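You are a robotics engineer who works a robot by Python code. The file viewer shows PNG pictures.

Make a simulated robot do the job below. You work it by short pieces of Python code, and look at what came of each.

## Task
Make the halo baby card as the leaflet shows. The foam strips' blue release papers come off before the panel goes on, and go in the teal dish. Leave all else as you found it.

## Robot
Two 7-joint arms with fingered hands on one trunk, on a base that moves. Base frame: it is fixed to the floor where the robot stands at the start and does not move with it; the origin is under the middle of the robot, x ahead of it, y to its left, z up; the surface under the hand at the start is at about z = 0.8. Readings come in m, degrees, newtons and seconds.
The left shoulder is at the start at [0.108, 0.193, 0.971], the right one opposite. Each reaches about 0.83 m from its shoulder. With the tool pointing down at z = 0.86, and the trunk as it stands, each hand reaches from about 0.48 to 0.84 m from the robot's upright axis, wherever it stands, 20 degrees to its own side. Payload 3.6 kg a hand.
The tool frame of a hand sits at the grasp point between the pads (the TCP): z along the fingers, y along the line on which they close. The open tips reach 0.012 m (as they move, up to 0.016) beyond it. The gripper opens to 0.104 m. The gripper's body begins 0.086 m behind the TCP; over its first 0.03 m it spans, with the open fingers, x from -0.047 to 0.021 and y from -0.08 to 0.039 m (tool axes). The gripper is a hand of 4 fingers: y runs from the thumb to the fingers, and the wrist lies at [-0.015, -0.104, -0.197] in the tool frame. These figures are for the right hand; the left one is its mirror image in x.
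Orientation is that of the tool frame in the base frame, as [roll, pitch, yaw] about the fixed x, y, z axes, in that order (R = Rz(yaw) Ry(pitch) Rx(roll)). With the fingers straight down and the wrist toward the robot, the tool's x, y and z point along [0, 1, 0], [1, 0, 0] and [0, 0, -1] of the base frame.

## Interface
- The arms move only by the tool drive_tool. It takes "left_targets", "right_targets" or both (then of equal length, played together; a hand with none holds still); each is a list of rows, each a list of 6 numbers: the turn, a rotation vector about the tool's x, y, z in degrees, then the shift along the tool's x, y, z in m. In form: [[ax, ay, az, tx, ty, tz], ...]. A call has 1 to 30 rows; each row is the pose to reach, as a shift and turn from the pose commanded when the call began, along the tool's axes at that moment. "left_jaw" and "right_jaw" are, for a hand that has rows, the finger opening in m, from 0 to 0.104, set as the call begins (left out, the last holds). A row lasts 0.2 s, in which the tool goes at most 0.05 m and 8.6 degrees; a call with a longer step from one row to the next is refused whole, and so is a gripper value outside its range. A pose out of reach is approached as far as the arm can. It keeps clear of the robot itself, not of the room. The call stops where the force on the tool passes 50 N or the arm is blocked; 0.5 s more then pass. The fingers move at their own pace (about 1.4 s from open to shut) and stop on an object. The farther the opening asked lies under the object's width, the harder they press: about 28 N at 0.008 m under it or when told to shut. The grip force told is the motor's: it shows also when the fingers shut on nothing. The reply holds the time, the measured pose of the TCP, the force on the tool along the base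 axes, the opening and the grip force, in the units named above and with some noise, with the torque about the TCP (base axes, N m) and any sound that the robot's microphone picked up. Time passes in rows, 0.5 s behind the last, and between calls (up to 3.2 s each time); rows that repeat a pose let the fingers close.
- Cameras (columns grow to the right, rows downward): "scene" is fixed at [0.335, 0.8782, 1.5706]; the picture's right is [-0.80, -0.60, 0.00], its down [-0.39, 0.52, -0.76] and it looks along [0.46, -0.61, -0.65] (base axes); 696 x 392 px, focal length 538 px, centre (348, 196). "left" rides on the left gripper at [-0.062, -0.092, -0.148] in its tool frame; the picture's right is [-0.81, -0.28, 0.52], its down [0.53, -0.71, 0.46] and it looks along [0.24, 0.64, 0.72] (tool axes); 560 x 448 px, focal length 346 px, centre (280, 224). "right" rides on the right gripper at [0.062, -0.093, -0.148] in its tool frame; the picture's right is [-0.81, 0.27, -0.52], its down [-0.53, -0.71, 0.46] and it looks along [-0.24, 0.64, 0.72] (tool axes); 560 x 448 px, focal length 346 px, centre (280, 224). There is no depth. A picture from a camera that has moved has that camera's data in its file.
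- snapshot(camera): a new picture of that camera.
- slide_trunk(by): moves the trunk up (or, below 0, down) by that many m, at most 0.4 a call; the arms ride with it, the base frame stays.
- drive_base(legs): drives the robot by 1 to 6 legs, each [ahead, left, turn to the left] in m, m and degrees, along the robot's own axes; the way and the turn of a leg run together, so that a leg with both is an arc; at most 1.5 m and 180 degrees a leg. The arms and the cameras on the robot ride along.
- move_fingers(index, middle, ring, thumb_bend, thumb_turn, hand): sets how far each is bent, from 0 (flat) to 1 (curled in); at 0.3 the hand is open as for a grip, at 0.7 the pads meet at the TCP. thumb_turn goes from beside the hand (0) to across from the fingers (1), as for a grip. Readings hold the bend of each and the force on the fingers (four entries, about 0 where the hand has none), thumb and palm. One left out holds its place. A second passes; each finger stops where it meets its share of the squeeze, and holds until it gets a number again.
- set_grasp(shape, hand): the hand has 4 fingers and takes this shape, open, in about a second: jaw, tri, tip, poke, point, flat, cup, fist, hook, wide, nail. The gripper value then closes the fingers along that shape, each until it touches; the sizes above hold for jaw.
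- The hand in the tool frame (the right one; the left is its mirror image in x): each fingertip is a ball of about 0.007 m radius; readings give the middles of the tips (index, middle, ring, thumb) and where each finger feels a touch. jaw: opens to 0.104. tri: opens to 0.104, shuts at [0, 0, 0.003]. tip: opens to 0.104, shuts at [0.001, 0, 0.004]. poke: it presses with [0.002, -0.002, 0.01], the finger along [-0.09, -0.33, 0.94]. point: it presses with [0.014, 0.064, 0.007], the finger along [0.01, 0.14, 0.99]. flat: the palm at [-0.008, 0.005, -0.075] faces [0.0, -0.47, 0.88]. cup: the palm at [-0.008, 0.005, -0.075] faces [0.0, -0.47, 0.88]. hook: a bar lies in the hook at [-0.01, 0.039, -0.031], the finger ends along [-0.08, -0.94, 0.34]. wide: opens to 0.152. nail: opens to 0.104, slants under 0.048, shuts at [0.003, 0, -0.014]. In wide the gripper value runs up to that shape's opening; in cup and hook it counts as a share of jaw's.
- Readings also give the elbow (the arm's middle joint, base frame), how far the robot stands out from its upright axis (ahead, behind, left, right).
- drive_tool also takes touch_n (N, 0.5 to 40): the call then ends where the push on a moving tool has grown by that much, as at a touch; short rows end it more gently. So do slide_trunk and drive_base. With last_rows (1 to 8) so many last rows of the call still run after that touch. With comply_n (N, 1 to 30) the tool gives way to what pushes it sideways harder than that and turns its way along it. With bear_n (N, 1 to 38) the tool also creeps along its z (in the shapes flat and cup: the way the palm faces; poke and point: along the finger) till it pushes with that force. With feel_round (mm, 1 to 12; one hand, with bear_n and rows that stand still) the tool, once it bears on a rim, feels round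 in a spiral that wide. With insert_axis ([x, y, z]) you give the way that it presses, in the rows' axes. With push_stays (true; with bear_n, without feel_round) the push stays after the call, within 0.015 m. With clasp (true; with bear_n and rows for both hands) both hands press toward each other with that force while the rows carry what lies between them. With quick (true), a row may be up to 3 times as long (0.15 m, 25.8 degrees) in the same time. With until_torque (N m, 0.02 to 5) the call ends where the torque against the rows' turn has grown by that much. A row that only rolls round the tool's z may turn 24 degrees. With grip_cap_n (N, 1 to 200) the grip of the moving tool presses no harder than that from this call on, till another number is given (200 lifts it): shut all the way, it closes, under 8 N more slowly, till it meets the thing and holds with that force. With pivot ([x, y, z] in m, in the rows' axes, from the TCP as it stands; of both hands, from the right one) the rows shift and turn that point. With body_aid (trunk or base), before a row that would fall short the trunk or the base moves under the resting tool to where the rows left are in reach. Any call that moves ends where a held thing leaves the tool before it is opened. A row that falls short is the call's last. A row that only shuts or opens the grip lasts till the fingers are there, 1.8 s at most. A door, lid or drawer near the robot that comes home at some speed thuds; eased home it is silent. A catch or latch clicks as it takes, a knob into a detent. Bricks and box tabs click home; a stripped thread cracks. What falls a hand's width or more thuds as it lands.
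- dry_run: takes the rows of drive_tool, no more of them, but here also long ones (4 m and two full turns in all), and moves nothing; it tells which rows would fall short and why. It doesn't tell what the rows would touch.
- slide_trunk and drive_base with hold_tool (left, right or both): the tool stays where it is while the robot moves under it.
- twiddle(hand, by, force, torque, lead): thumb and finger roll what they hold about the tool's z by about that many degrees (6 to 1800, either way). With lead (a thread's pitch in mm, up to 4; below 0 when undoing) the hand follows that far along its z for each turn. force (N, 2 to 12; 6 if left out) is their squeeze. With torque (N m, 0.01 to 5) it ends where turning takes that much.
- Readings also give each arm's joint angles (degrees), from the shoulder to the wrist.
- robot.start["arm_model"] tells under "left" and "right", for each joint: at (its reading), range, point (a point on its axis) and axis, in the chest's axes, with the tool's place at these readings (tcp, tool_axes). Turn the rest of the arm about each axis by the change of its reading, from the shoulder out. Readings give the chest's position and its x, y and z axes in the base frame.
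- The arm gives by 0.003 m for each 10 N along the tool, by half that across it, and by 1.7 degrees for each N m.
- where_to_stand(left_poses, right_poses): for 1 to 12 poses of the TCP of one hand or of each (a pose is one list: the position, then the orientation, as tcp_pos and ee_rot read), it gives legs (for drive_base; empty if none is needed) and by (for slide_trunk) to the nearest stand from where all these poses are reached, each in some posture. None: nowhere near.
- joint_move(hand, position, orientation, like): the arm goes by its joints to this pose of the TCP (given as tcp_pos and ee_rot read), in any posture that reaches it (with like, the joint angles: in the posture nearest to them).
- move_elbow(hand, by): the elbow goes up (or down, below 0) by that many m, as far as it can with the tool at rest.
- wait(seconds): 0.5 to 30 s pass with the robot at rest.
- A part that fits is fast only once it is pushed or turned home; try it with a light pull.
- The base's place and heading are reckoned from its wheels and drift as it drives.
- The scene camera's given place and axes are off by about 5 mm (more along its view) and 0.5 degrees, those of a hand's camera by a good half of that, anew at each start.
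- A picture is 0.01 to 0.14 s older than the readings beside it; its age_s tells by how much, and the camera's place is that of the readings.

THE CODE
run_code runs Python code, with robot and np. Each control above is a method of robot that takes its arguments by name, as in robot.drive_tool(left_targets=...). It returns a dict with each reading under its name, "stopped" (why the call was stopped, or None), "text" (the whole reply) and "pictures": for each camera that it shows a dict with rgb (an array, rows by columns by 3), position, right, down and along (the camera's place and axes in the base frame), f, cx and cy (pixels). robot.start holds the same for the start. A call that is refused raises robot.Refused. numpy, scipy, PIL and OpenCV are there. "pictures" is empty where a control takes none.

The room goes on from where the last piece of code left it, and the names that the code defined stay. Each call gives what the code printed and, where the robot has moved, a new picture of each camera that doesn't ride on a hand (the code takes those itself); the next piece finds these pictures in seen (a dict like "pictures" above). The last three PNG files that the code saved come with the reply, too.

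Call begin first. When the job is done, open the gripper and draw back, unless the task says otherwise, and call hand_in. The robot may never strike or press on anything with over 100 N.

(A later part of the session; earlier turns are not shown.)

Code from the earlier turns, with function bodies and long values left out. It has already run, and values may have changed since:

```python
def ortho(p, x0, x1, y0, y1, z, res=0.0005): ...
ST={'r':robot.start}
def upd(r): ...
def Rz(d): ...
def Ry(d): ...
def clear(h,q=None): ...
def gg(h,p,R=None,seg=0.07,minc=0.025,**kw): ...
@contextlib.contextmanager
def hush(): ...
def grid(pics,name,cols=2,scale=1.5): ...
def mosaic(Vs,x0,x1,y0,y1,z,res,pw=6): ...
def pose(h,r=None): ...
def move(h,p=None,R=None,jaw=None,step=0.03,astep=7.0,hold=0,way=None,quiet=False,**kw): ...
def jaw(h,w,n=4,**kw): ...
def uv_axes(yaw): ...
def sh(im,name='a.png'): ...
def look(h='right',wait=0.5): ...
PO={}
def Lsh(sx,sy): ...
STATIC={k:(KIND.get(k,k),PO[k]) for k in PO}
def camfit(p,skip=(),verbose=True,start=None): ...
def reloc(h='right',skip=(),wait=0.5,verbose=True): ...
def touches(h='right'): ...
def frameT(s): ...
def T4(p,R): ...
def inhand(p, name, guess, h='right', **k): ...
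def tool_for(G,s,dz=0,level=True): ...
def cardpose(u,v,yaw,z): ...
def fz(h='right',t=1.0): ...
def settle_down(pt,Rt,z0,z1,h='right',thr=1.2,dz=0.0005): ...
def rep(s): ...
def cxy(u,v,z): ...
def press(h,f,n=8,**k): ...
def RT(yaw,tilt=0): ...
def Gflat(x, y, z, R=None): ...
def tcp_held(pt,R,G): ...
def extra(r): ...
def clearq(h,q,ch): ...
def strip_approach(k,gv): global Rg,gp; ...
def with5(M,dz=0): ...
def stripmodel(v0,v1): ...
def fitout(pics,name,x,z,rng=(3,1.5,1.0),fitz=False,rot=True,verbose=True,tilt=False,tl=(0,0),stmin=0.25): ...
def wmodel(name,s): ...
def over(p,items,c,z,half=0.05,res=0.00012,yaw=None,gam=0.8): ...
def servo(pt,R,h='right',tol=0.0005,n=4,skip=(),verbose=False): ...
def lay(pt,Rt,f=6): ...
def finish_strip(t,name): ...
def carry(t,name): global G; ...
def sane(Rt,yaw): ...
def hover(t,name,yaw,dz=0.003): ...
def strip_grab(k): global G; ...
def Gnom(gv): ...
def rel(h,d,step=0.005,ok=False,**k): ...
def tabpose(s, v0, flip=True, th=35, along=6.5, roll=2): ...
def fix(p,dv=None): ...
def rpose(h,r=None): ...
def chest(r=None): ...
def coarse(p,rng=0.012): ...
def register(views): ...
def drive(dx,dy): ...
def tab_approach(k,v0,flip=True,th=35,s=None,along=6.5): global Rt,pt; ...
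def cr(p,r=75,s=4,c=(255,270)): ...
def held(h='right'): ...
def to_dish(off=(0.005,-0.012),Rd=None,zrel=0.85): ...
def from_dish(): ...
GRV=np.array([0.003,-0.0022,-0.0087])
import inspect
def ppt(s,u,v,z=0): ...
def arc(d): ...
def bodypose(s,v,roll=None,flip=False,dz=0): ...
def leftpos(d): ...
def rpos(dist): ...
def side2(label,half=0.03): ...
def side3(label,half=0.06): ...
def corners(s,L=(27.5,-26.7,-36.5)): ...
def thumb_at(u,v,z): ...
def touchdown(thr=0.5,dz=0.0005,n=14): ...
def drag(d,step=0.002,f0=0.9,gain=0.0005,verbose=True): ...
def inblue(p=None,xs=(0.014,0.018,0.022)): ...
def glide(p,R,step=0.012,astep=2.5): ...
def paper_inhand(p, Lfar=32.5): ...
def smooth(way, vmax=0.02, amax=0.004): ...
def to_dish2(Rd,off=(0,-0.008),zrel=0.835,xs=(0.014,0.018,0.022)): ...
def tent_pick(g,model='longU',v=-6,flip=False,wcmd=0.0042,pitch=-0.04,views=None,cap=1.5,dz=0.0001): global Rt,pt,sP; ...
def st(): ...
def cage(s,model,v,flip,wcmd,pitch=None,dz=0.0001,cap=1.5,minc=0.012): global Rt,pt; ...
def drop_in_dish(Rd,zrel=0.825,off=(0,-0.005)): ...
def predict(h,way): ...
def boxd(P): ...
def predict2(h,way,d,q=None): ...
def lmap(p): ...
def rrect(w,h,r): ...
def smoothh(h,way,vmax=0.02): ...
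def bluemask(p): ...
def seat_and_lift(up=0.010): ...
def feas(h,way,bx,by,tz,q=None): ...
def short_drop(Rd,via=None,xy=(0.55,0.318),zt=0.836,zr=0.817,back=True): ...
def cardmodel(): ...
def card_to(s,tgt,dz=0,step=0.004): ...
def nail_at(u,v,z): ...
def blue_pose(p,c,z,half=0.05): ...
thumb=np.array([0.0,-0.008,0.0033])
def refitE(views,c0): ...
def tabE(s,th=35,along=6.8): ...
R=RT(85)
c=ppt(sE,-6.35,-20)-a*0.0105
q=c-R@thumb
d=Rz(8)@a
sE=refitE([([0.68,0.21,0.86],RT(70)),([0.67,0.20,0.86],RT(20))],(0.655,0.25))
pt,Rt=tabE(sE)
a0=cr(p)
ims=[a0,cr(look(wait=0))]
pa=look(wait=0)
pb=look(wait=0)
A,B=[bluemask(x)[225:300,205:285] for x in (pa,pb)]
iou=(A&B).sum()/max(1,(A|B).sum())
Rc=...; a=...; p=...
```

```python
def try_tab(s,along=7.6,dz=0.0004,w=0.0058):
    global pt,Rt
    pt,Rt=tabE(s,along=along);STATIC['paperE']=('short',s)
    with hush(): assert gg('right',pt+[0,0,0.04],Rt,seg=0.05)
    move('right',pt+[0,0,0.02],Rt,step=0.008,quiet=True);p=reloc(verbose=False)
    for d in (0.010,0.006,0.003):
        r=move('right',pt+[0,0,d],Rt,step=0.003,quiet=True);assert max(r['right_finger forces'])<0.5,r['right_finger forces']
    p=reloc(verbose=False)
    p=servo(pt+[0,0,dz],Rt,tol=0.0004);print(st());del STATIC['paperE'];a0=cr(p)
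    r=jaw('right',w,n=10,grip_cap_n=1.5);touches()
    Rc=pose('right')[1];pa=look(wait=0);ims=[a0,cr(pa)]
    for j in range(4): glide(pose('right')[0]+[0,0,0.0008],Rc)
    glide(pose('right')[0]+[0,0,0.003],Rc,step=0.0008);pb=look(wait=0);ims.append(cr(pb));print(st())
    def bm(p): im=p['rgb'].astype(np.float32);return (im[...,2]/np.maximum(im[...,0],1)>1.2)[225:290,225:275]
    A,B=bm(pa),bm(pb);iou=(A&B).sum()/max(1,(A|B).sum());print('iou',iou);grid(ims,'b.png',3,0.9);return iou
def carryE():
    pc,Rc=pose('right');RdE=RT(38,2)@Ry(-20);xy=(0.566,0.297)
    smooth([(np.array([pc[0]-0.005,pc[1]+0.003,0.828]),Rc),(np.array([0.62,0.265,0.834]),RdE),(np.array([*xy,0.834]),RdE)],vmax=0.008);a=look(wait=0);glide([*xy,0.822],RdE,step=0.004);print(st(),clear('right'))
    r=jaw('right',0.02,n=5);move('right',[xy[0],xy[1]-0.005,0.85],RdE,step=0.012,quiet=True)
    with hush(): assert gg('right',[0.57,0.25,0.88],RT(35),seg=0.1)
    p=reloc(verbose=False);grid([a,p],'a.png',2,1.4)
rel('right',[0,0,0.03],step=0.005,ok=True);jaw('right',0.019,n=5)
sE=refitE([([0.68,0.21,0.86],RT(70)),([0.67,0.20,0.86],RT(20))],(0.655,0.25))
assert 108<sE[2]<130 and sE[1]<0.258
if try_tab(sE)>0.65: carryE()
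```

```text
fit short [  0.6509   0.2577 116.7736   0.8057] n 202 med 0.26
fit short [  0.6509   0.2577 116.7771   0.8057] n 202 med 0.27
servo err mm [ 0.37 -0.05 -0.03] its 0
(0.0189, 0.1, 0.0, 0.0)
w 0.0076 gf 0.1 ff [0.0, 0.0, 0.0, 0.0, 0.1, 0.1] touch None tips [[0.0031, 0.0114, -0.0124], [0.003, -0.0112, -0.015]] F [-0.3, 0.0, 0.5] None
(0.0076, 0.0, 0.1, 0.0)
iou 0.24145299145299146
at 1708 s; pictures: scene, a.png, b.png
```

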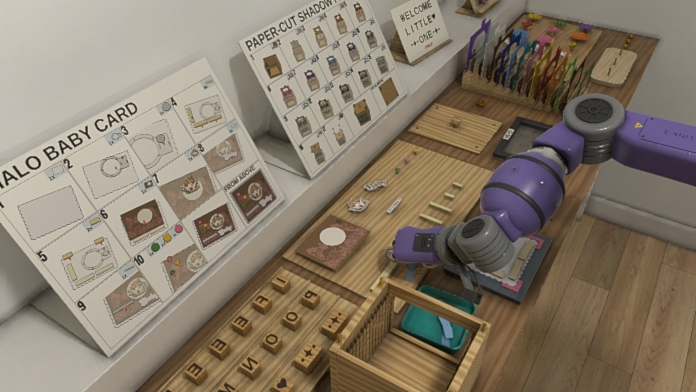

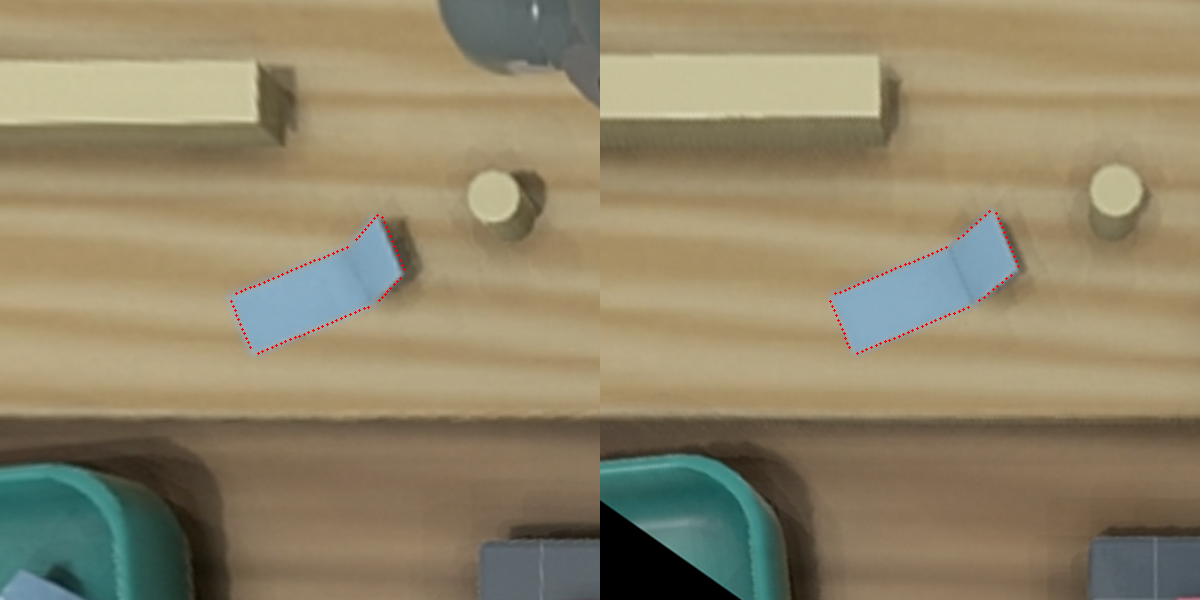

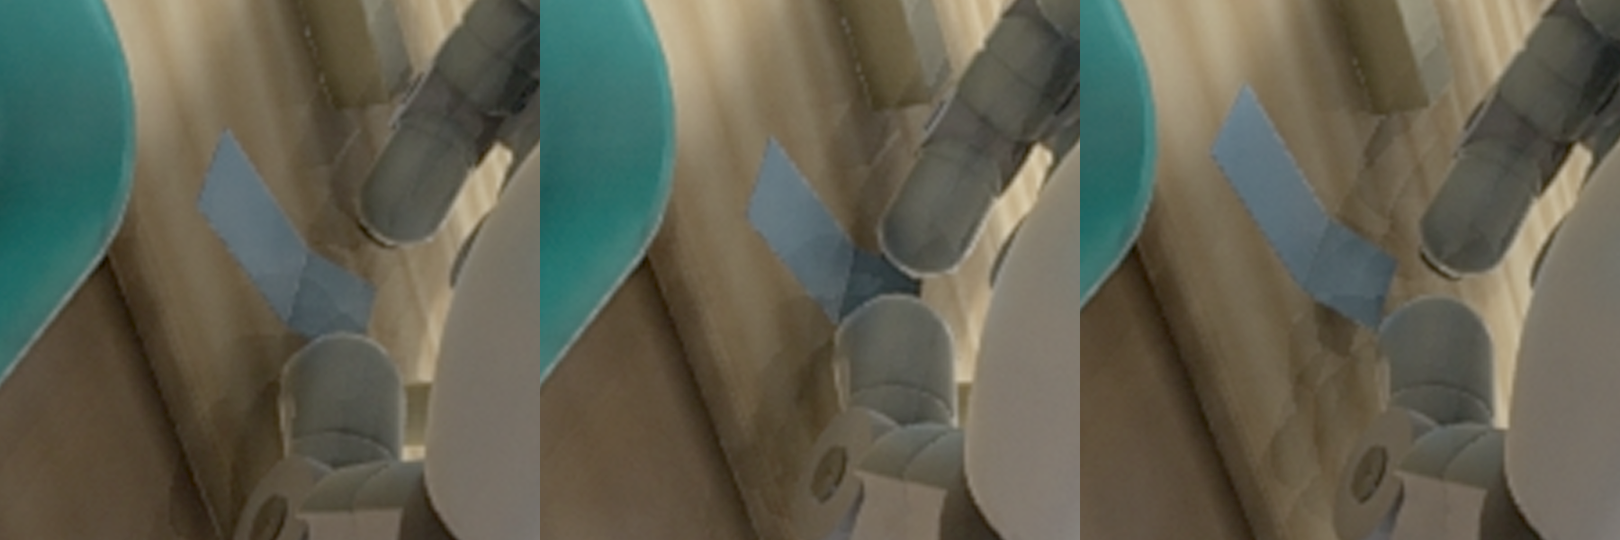

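```python
rel('right',[0,0,0.03],step=0.005,ok=True);jaw('right',0.019,n=5)
sE=refitE([([0.68,0.21,0.86],RT(70)),([0.67,0.20,0.88],RT(40))],(0.65,0.26))
upd(robot.set_grasp(shape='poke',hand='right'));upd(robot.wait(seconds=1))
R=RT(60,15);ball=np.array([0.0025,0.0005,0.003])
c=ppt(sE,0,-5);q=c+[0,0,0.0064]-R@ball;STATIC['paperE']=('short',sE)
with hush(): assert gg('right',q+[0,0,0.025],R)
p=reloc();move('right',q+[0,0,0.008],R,step=0.004,quiet=True);p=reloc(verbose=False);p=servo(q+[0,0,0.003],R,tol=0.0006);del STATIC['paperE']
with hush(): ok=touchdown(0.3)
print(ok,st());a,b=uv_axes(sE[2]);tgt=np.array([0.650,0.250,0])-[sE[0],sE[1],0];print(tgt)
drag(tgt,f0=0.6);rel('right',[0,0,0.005],step=0.002);rel('right',[0,0,0.05],step=0.012)
upd(robot.set_grasp(shape='nail',hand='right'));jaw('right',0.019,n=8)
sE=refitE([([0.68,0.21,0.86],RT(70)),([0.67,0.20,0.86],RT(20))],(0.65,0.255))
```

```text
fit short [  0.6499   0.265  112.7373   0.8057] n 202 med 0.17
fit short [  0.6499   0.265  112.7658   0.8057] n 202 med 0.25
camfit n 249 d [-0.01 -0.31  1.5   1.04  1.07 -0.5 ] sd [0.3  0.3  0.43] tool [0.6528 0.2569 0.8394] cmd [0.6532 0.2578 0.8398]
servo err mm [ 0.15  0.31 -0.42] its 0
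True (0.0, 0.2, 1.9, 0.0)
[ 0.0001 -0.015   0.    ]
[(np.float64(0.8156), 0.8), (np.float64(0.8157), 0.9), (np.float64(0.8158), 0.1), (np.float64(0.815), 2.1), (np.float64(0.8158), 0.6), (np.float64(0.8158), 0.1), (np.float64(0.8148), 2.0), (np.float64(0.8155), 0.8)]
fit short [  0.6513   0.2567 113.399    0.8057] n 202 med 0.17
fit short [  0.6513   0.2567 113.4541   0.8057] n 202 med 0.20
at 1746 s; pictures: scene, a.png
```

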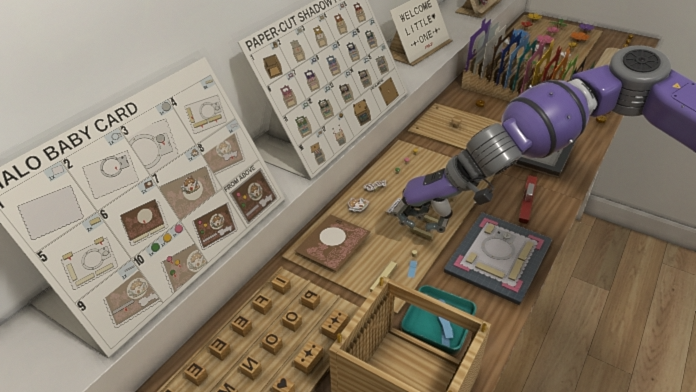

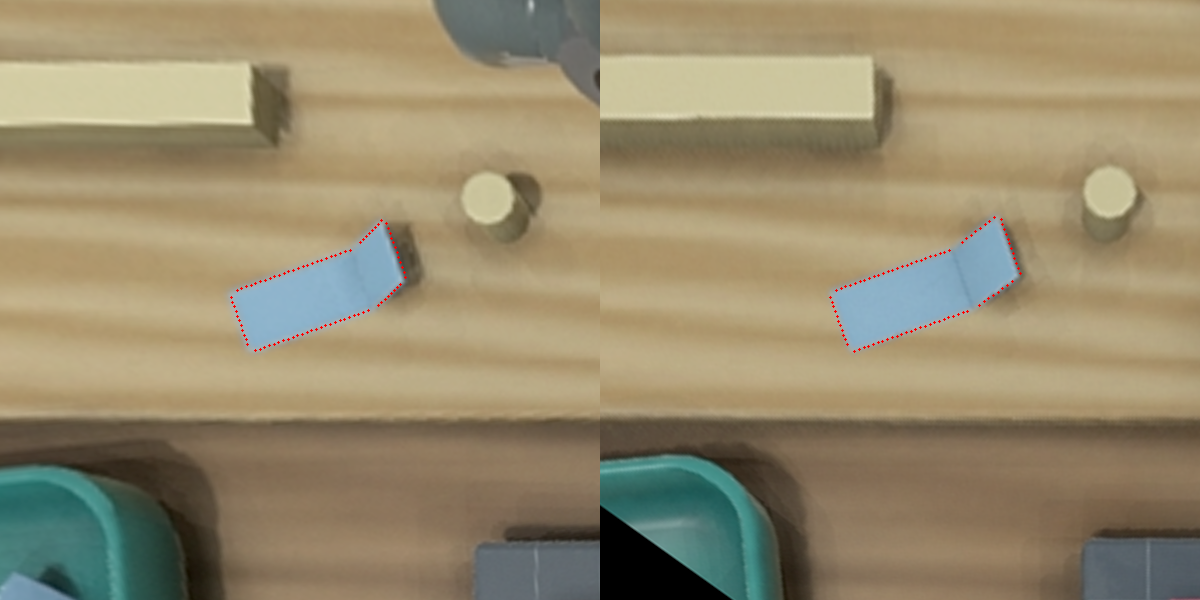

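```python
pt,Rt=tabE(sE,along=7.2);predict('right',[(pt+[0,0,0.03],Rt),(pt,Rt)])
src=inspect.getsource(try_tab).replace("seg=0.05)","seg=0.05,minc=0.012)");exec(src)
if try_tab(sE,along=7.2,dz=0.0004,w=0.0049)>0.6: carryE()
```

```text
[0.664 0.233 0.835] err 0.0000 clear 0.033 elbow [0.464 0.031 1.128] [ 134.    4. -118.   93.   47.  -79.   71.]
[0.664 0.233 0.805] err 0.0000 clear 0.026 elbow [0.466 0.037 1.109] [ 131.    3. -121.   91.   44.  -78.   73.]
servo err mm [-0.09  0.39 -0.34] its 2
(0.0189, 0.0, 0.0, 0.0)
w 0.0059 gf 1.9 ff [1.5, 0.1, 0.0, 0.0, 0.7, 0.0] touch [[0.0009, 0.0035, -0.0092], None, None, [0.002, -0.0088, -0.008]] tips [[0.0039, 0.009, -0.0146], [0.0024, -0.0114, -0.0154]] F [0.4, 1.6, 0.3] None
right pos [0.6614, 0.2378, 0.8079] rot [174.9, 34.4, 108.8] F [-0.6, -0.7, 0.1] w 0.006 gf 0.1 ff [0.1, 0.0, 0.1, 0.1, 0.1, 0.1] el [0.4632, 0.0331, 1.0978] stop stopped in row 1 (right hand): the held thing left the tool; the commanded pose is now the measured one
(0.006, 0.0, 0.0, 0.1)
iou 0.15058179329226556
at 1761 s; pictures: scene, b.png
```

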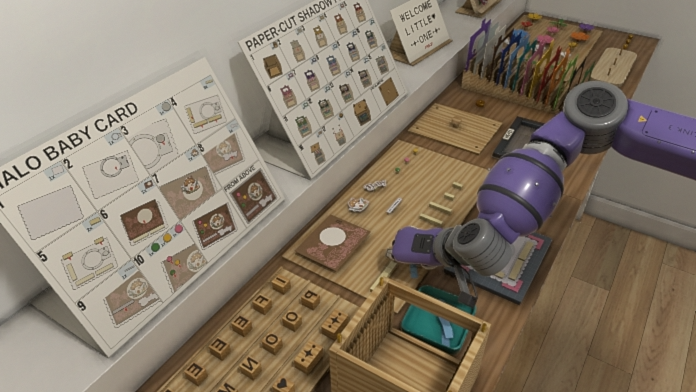

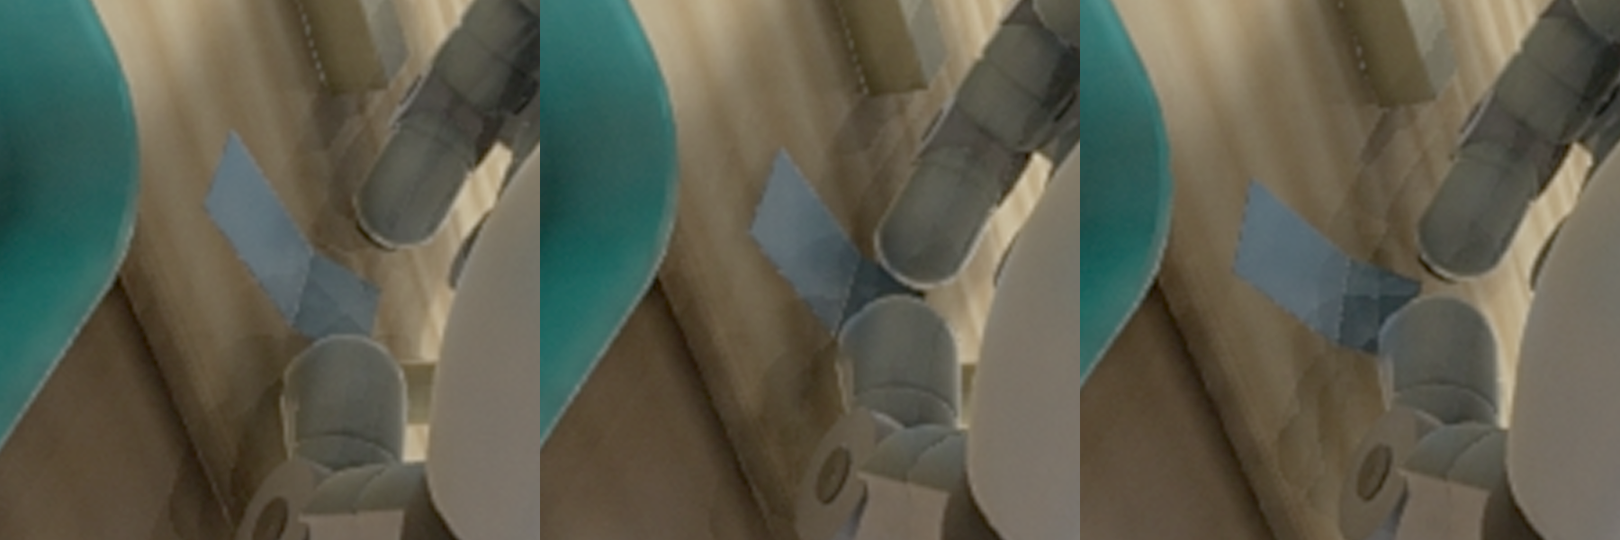

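```python
rel('right',[0,0,0.03],step=0.005,ok=True);jaw('right',0.019,n=5)
sE=refitE([([0.68,0.21,0.86],RT(70)),([0.67,0.20,0.87],RT(30))],(0.65,0.255))
print(ppt(sE,0,13),ppt(sE,0,-23.4,7),PO['bedge'])
```

```text
fit short [  0.647    0.2558 127.3909   0.8057] n 201 med 0.18
fit short [  0.647    0.2558 127.5645   0.8057] n 202 med 0.19
[0.6391 0.2661 0.8057] [0.6613 0.2373 0.8127] [0.6387 0.1052 4.1506 0.8053]
at 1773 s; pictures: scene, a.png
```

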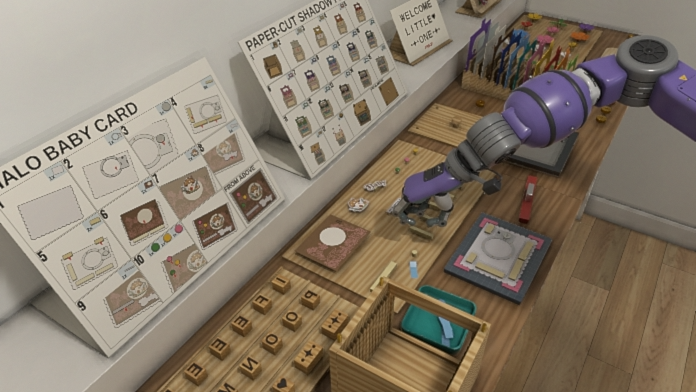

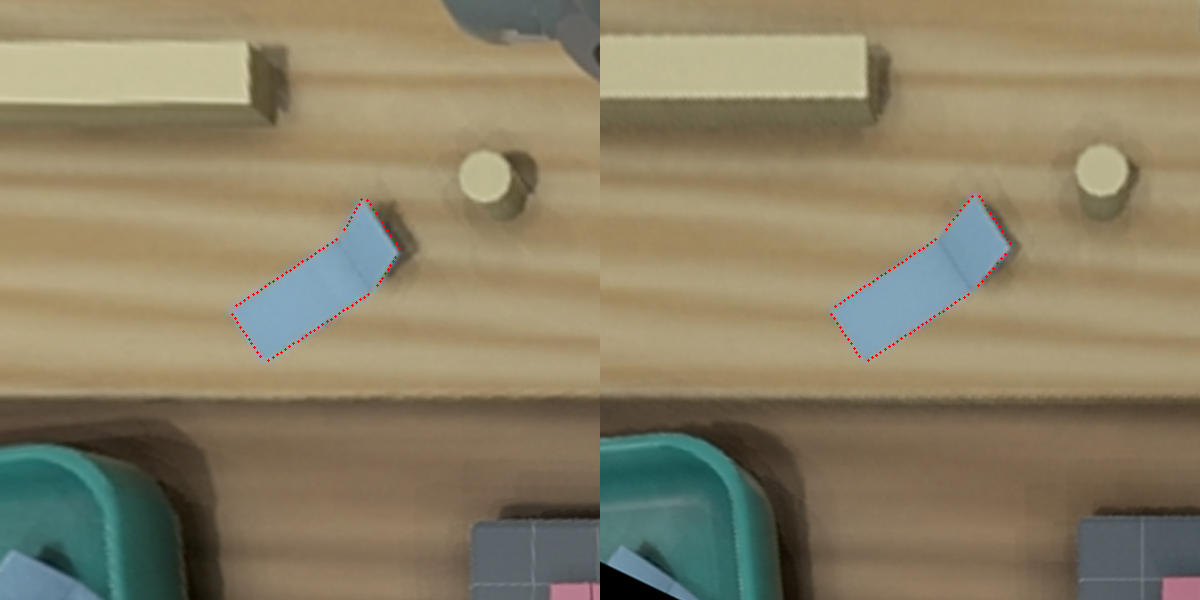

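```python
with hush(): assert gg('right',[0.66,0.21,0.88],RT(20),seg=0.1)
upd(robot.set_grasp(shape='poke',hand='right'));upd(robot.wait(seconds=1))
RP=RT(20,10)
def poke_to(c,s,h=0.0,tol=0.0006):
    q=np.array(c)+[0,0,0.0064+h]-RP@ball;STATIC['paperE']=('short',s)
    with hush(): assert gg('right',q+[0,0,0.022],RP)
    p=reloc(verbose=False);move('right',q+[0,0,0.008],RP,step=0.004,quiet=True);p=reloc(verbose=False);p=servo(q,RP,tol=tol);del STATIC['paperE'];return q
poke_to(ppt(sE,0,-3),sE,0.003)
with hush(): ok=touchdown(0.3)
drag([0.001,-0.014,0],f0=0.8);rel('right',[0,0,0.005],step=0.002);rel('right',[0,0,0.03],step=0.012)
VE=[([0.68,0.20,0.865],RT(70)),([0.67,0.195,0.865],RT(25))]
sE=refitE(VE,(0.65,0.25))
a,b=uv_axes(sE[2]);c=ppt(sE,-6.35,-20.5)-a*0.009;c[2]=0.8053;q=poke_to(c,sE,0.002)
piv=ppt(sE,0,6);way=[];ang=(184-sE[2])*1.15+6
for j in range(1,25):
    Rr=Rz(ang*j/24);w=Rr@(c-piv)+piv+Rz(ang/2)@a*0.002*j/24;way.append((q+[w[0]-c[0],w[1]-c[1],0],RP))
print(ang,c,w);move('right',way=way,quiet=True);print(st())
rel('right',[0,-0.004,0],step=0.002);rel('right',[0,0,0.03],step=0.008)
def refitE2(views,g):
    ps=[]
    for pp,RR in views:
        with hush(): assert gg('right',pp,RR,seg=0.1)
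        ps.append(reloc(verbose=False))
    c,yw=blue_pose(ps[0],g[:2],0.806,0.035);yw=yw+180*np.round((g[2]-yw)/180)
    g=np.array([*(c+0.004*uv_axes(yw)[1][:2]),yw,0.8057]);s=np.r_[fitout(ps,'short',g[:3],0.8057,rng=(4,3,2,1.5,1)),0,0]
    sh(np.hstack([over(p,[('short',s)],s,0.806,half=0.06,res=0.0002) for p in ps]));return s
sE=refitE2(VE,[0.65,0.25,184])
```

```text
servo err mm [-0.33 -0.06  0.88] its 3
[(np.float64(0.8172), 0.6), (np.float64(0.8171), 0.4), (np.float64(0.8169), 0.1), (np.float64(0.817), 0.4), (np.float64(0.8168), 0.1), (np.float64(0.8169), 0.9), (np.float64(0.817), 1.9), (np.float64(0.8175), 0.8)]
fit short [  0.6487   0.249  130.3109   0.8057] n 201 med 0.18
fit short [  0.6487   0.249  130.2626   0.8057] n 201 med 0.19
servo err mm [-0.2   0.81 -0.  ] its 3
67.79800973233988 [0.6502 0.2234 0.8053] [0.6753 0.2491 0.8053]
(0.0, 0.2, 0.1, 0.1)
fit short [  0.6552   0.2576 189.8104   0.8057] n 202 med 0.20
at 1821 s; pictures: scene, a.png
```

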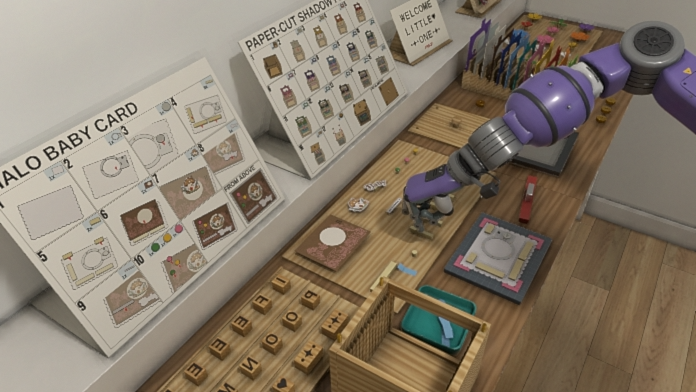

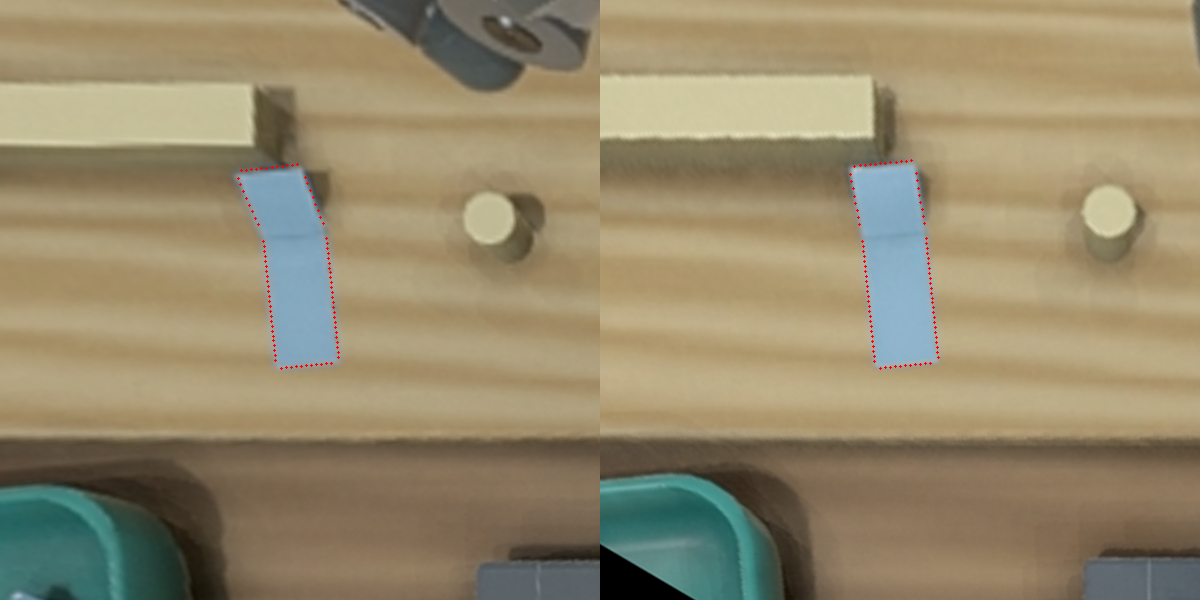

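```python
poke_to(ppt(sE,0,-5),sE,0.003)
with hush(): ok=touchdown(0.3)
drag([-0.016,-0.012,0],f0=0.9);rel('right',[0,0,0.005],step=0.002);rel('right',[0,0,0.03],step=0.012)
sE=refitE2(VE,[0.645,0.25,189]);print(ppt(sE,0,-23.4,7))
```

```text
servo err mm [ 0.07 -0.   -0.29] its 1
[(np.float64(0.8151), 1.3), (np.float64(0.8153), 2.2), (np.float64(0.8159), 0.5), (np.float64(0.8157), 0.0), (np.float64(0.8155), 2.5), (np.float64(0.8163), 2.4), (np.float64(0.8171), 1.2), (np.float64(0.8172), 4.6), (np.float64(0.818), 0.0), (np.float64(0.8161), 2.2)]
fit short [  0.6548   0.2573 189.3807   0.8057] n 202 med 0.20
[0.6779 0.2611 0.8127]
at 1847 s; pictures: scene, a.png
```

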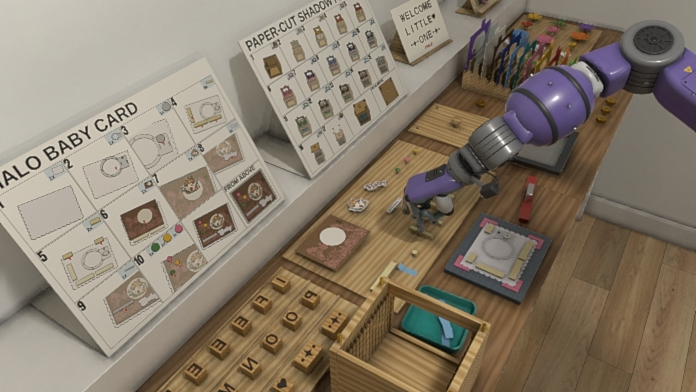

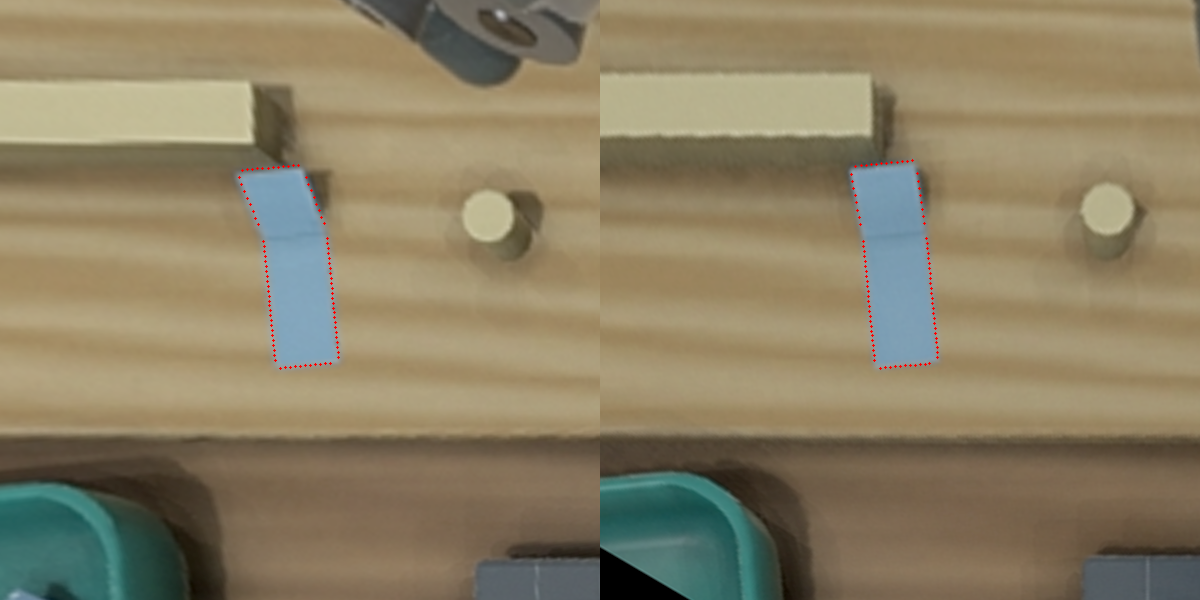

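```python
RP=RT(10,10)
q=poke_to([0.6875,0.2553,0.8053],sE,0.0018);print(st())
move('right',q+[-0.012,-0.001,0],RP,step=0.0015,quiet=True);print(st())
rel('right',[0.003,-0.001,0],step=0.002);rel('right',[0,0,0.03],step=0.008)
sE=refitE2(VE,[0.645,0.255,185]);print(ppt(sE,0,-23.4,7))
```

```text
servo err mm [ 0.18 -0.45 -0.02] its 0
(0.0, 0.1, 1.0, 0.1)
(0.0, 0.0, 1.8, 0.0)
fit short [  0.6477   0.26   196.7218   0.8057] n 202 med 0.26
[0.6701 0.2667 0.8127]
at 1865 s; pictures: scene, a.png
```

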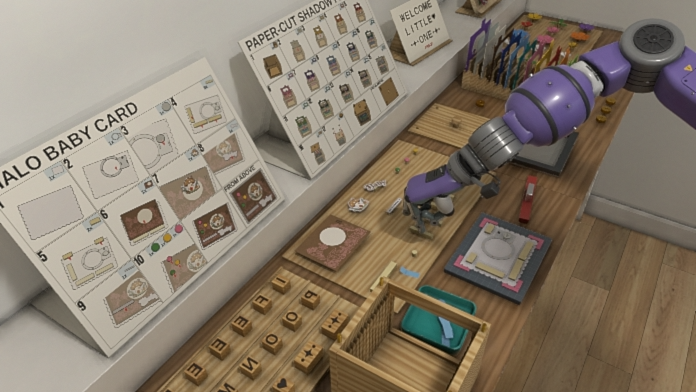

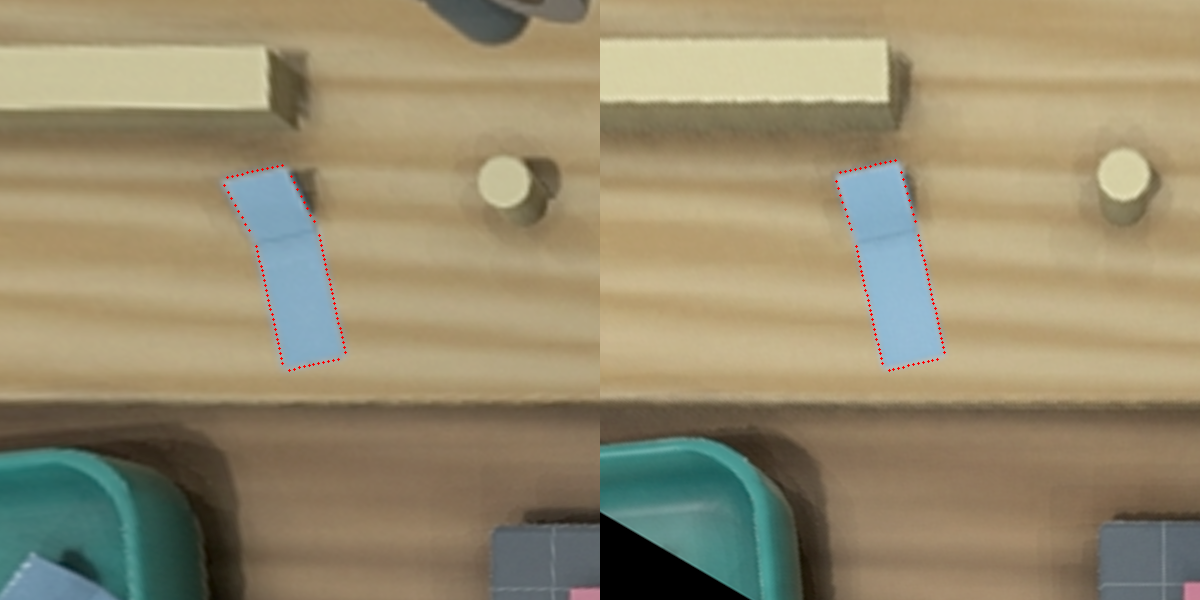

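```python
a,b=uv_axes(sE[2]);c=ppt(sE,6.35,-20.5)+a*0.009;c[2]=0.8053;q=poke_to(c,sE,0.003);print(st(),ST['r']['right_fingertips'][0])
move('right',q-a*0.0115,RP,step=0.0015,quiet=True);print(st())
rel('right',a*0.003,step=0.002);rel('right',[0,0,0.03],step=0.008)
sE=refitE2(VE,[0.645,0.255,185]);print(ppt(sE,0,-23.4,7))
```

```text
servo err mm [-0.15 -0.2   0.54] its 2
(0.0, 0.0, 0.0, 0.1) [0.0019, 0.0001, 0.0039]
(0.0, 0.0, 0.1, 0.0)
fit short [  0.6499   0.2582 181.7839   0.8057] n 202 med 0.22
[0.6733 0.2589 0.8127]
at 1885 s; pictures: scene, a.png
```

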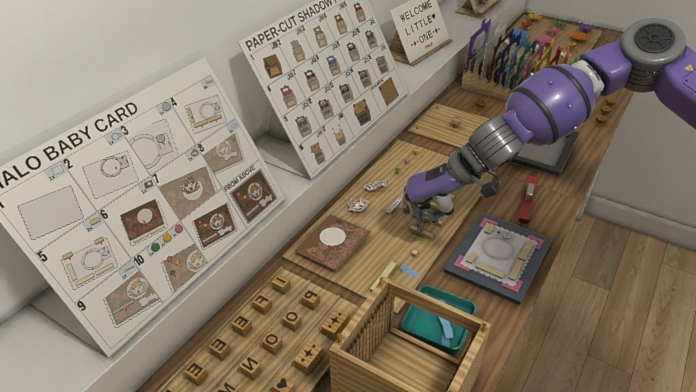

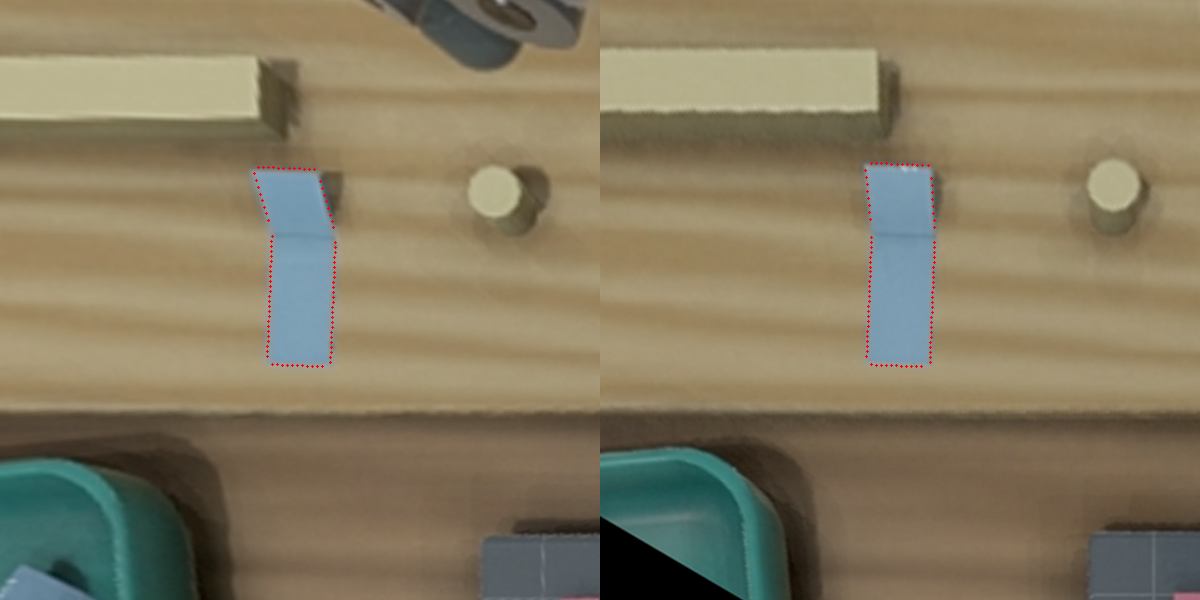

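```python
def push_tail(s,d,off=0.0,lat=0.0,h=0.003):
    a,b=uv_axes(s[2]);c=ppt(s,off,-23.4,7)-b*0.0088;c[2]=0.8053;q=poke_to(c,s,h)
    move('right',q+b*(d+0.0024)+a*lat,RP,step=0.0015,quiet=True);print(st())
    rel('right',-b*0.004,step=0.002);rel('right',[0,0,0.03],step=0.008)
push_tail(sE,0.009,off=-2.3,lat=0.001)
sE=refitE2(VE,[0.64,0.258,182]);print(ppt(sE,0,-23.4,7))
if abs(sE[2]-184)<8:
    push_tail(sE,0.012,lat=(184-sE[2])*0.0003)
    sE=refitE2(VE,[0.63,0.258,182]);print(ppt(sE,0,-23.4,7))
```

```text
servo err mm [-0.13  0.24  0.02] its 1
(0.0, 0.2, 0.1, 0.1)
fit short [  0.6412   0.2584 178.6393   0.8057] n 202 med 0.24
[0.6646 0.2578 0.8127]
servo err mm [-0.37 -0.16  0.6 ] its 3
(0.0, 0.0, 0.0, 0.0)
fit short [  0.6308   0.2587 179.5705   0.8057] n 192 med 0.28
[0.6542 0.2585 0.8127]
at 1922 s; pictures: scene, a.png
```

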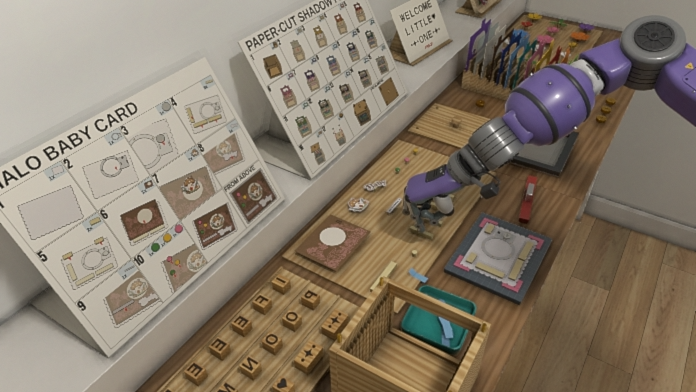

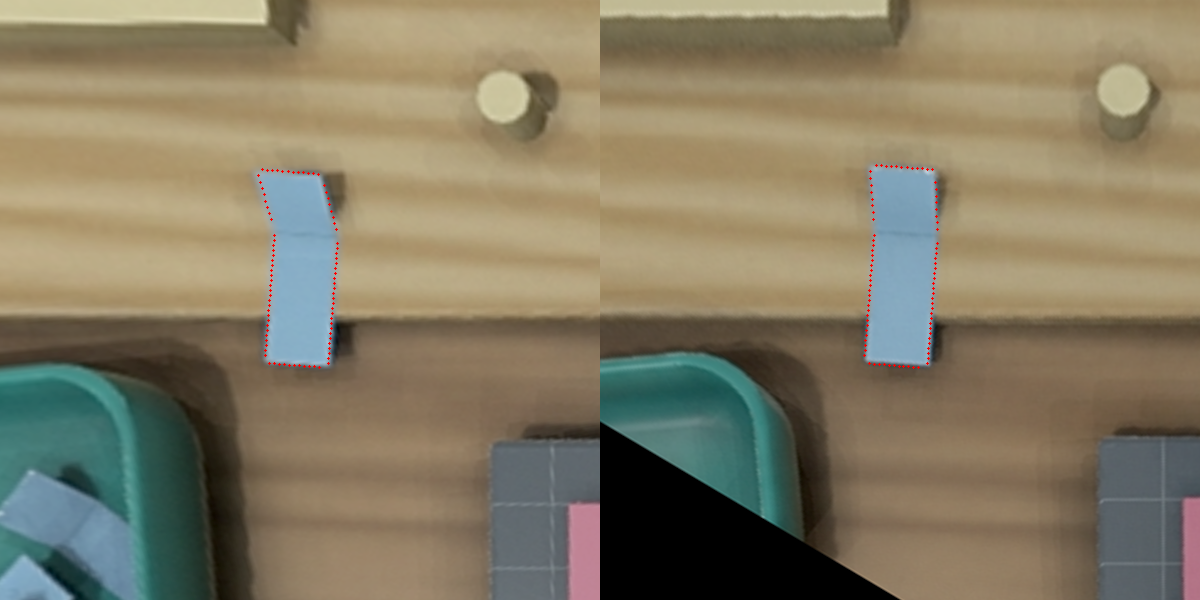

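```python
RP=RT(4,2)
push_tail(sE,0.0165,lat=0.0015,h=0.004)
with hush(): assert gg('right',[0.65,0.21,0.88],RT(40),seg=0.1)
upd(robot.set_grasp(shape='nail',hand='right'));jaw('right',0.019,n=8)
ps=[]
for pp,RR in [([0.64,0.20,0.855],RT(25)),([0.655,0.21,0.85],RT(75)),([0.65,0.27,0.85],RT(115))]:
    with hush(): assert gg('right',pp,RR,seg=0.1)
    ps.append(reloc(verbose=False))
g=np.array([0.6158,0.259,182,0.803,0,-0.21])
sE=fitout(ps,'short',g[:3],g[3],rng=(3,2,1.5,1),fitz=True,tilt=True,tl=g[4:],stmin=0.5)
sh(np.hstack([over(p,[('short',sE)],sE,0.804,half=0.045,res=0.00016) for p in ps]));corners(sE,(13,-13.6,-23.4))
```

```text
servo err mm [ 0.36  0.14 -0.19] its 0
(0.0, 0.1, 0.0, 0.0)
fit short [  0.6171   0.2586 183.2041   0.8029   0.1488  -0.2662] n 301 med 0.32
-6.35 13 [0.6049 0.2521 0.7987] u -129.8 v 77.4 yaw -4.0
6.35 13 [0.6042 0.2647 0.8006] u -142.4 v 77.5 yaw -4.0
-6.35 -13.6 [0.6306 0.2526 0.8054] u -128.4 v 103.1 yaw -4.0
6.35 -13.6 [0.6299 0.2651 0.8073] u -141.0 v 103.2 yaw -4.0
-6.35 -23.4 [0.6384 0.2516 0.8146] u -127.0 v 110.7 yaw -4.0
6.35 -23.4 [0.6377 0.2642 0.8164] u -139.5 v 110.9 yaw -4.0
at 1949 s; pictures: scene, a.png
```

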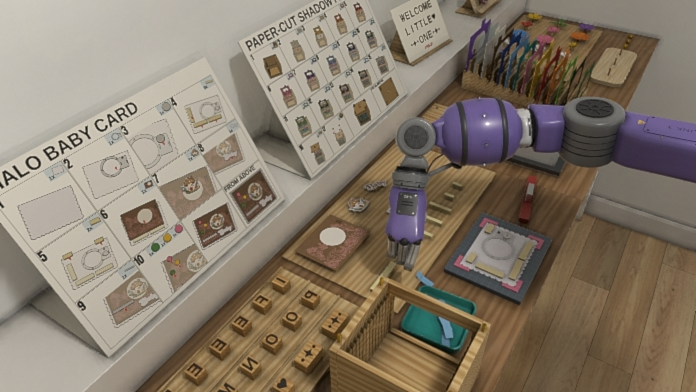

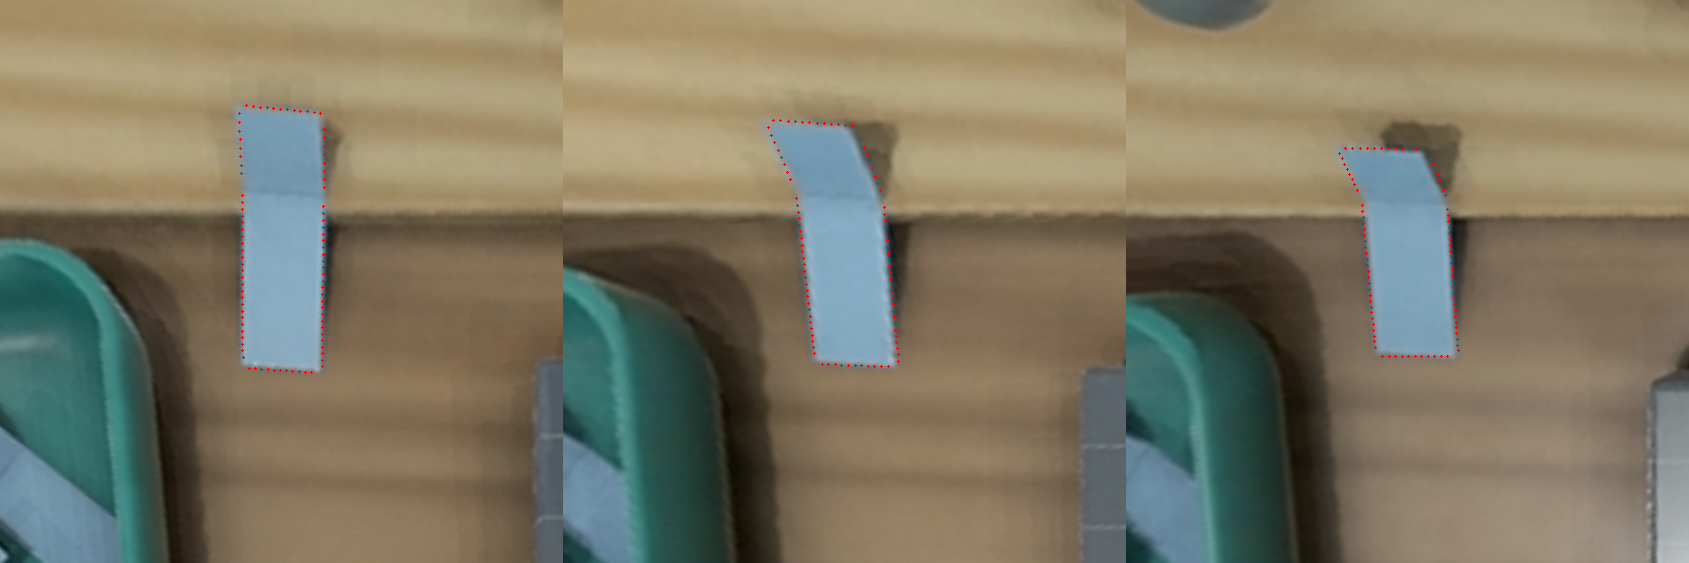

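```python
import inspect
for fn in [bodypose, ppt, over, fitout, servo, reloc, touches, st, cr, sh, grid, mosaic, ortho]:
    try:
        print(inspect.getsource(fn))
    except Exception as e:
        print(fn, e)
p=reloc()
sh(p['rgb'],'a.png')
print(pose('right'))
```

```text
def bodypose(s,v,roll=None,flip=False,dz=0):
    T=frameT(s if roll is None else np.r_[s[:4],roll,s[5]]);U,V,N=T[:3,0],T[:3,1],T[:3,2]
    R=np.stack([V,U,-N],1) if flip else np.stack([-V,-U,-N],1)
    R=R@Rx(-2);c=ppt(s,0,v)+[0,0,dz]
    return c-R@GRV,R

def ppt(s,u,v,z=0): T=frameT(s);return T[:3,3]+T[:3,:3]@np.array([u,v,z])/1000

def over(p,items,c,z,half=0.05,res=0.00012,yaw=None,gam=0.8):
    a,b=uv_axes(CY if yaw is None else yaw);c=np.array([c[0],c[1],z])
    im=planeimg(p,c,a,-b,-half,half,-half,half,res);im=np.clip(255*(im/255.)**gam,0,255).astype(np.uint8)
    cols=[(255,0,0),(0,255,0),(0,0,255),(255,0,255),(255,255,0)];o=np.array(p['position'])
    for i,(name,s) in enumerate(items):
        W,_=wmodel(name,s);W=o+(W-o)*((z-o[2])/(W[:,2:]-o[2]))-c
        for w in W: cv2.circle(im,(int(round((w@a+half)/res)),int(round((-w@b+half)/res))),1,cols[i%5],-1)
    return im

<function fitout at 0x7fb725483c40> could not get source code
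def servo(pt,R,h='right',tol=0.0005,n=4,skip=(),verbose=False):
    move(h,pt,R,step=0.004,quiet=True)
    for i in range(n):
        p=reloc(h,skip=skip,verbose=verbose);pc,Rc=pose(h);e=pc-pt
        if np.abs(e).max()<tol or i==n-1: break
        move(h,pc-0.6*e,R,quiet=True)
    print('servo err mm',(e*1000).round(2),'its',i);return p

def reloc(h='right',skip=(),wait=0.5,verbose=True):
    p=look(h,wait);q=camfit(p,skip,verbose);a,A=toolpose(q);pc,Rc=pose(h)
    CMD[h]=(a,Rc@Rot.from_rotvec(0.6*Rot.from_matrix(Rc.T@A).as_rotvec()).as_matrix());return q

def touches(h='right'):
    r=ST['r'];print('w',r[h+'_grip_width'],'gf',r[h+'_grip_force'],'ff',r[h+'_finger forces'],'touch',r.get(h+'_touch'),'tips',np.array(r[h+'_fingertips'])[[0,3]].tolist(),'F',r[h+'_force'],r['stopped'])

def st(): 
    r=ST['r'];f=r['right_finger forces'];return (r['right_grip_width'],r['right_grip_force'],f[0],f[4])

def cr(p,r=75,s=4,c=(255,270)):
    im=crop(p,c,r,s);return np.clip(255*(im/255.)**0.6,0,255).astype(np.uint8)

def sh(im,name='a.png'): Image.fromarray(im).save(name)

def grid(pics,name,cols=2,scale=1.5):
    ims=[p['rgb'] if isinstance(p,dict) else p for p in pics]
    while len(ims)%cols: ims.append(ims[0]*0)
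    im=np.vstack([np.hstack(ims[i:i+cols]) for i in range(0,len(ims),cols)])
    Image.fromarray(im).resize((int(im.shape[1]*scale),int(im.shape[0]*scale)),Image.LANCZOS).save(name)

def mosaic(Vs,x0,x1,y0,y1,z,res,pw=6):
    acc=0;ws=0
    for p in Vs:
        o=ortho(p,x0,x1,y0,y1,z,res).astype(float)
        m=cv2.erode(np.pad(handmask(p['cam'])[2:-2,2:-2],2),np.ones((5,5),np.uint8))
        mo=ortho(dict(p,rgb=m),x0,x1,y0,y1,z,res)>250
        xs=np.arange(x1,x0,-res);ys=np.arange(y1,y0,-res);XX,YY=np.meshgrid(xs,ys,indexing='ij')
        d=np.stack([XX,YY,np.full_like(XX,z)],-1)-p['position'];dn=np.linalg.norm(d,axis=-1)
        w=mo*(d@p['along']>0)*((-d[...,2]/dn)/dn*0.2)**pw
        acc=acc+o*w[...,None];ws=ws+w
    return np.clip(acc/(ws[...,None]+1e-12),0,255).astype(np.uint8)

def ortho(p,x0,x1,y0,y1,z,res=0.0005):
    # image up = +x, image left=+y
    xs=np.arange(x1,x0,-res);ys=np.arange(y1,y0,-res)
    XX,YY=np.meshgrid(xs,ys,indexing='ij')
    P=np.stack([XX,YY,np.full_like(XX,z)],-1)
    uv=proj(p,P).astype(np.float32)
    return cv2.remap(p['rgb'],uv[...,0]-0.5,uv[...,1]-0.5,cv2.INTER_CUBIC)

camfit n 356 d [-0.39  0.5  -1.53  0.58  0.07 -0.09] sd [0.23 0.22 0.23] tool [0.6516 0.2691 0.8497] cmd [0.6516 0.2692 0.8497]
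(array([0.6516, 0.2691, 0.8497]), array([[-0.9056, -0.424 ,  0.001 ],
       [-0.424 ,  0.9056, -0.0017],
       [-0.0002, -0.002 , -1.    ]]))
at 1949 s; pictures: scene, a.png
```

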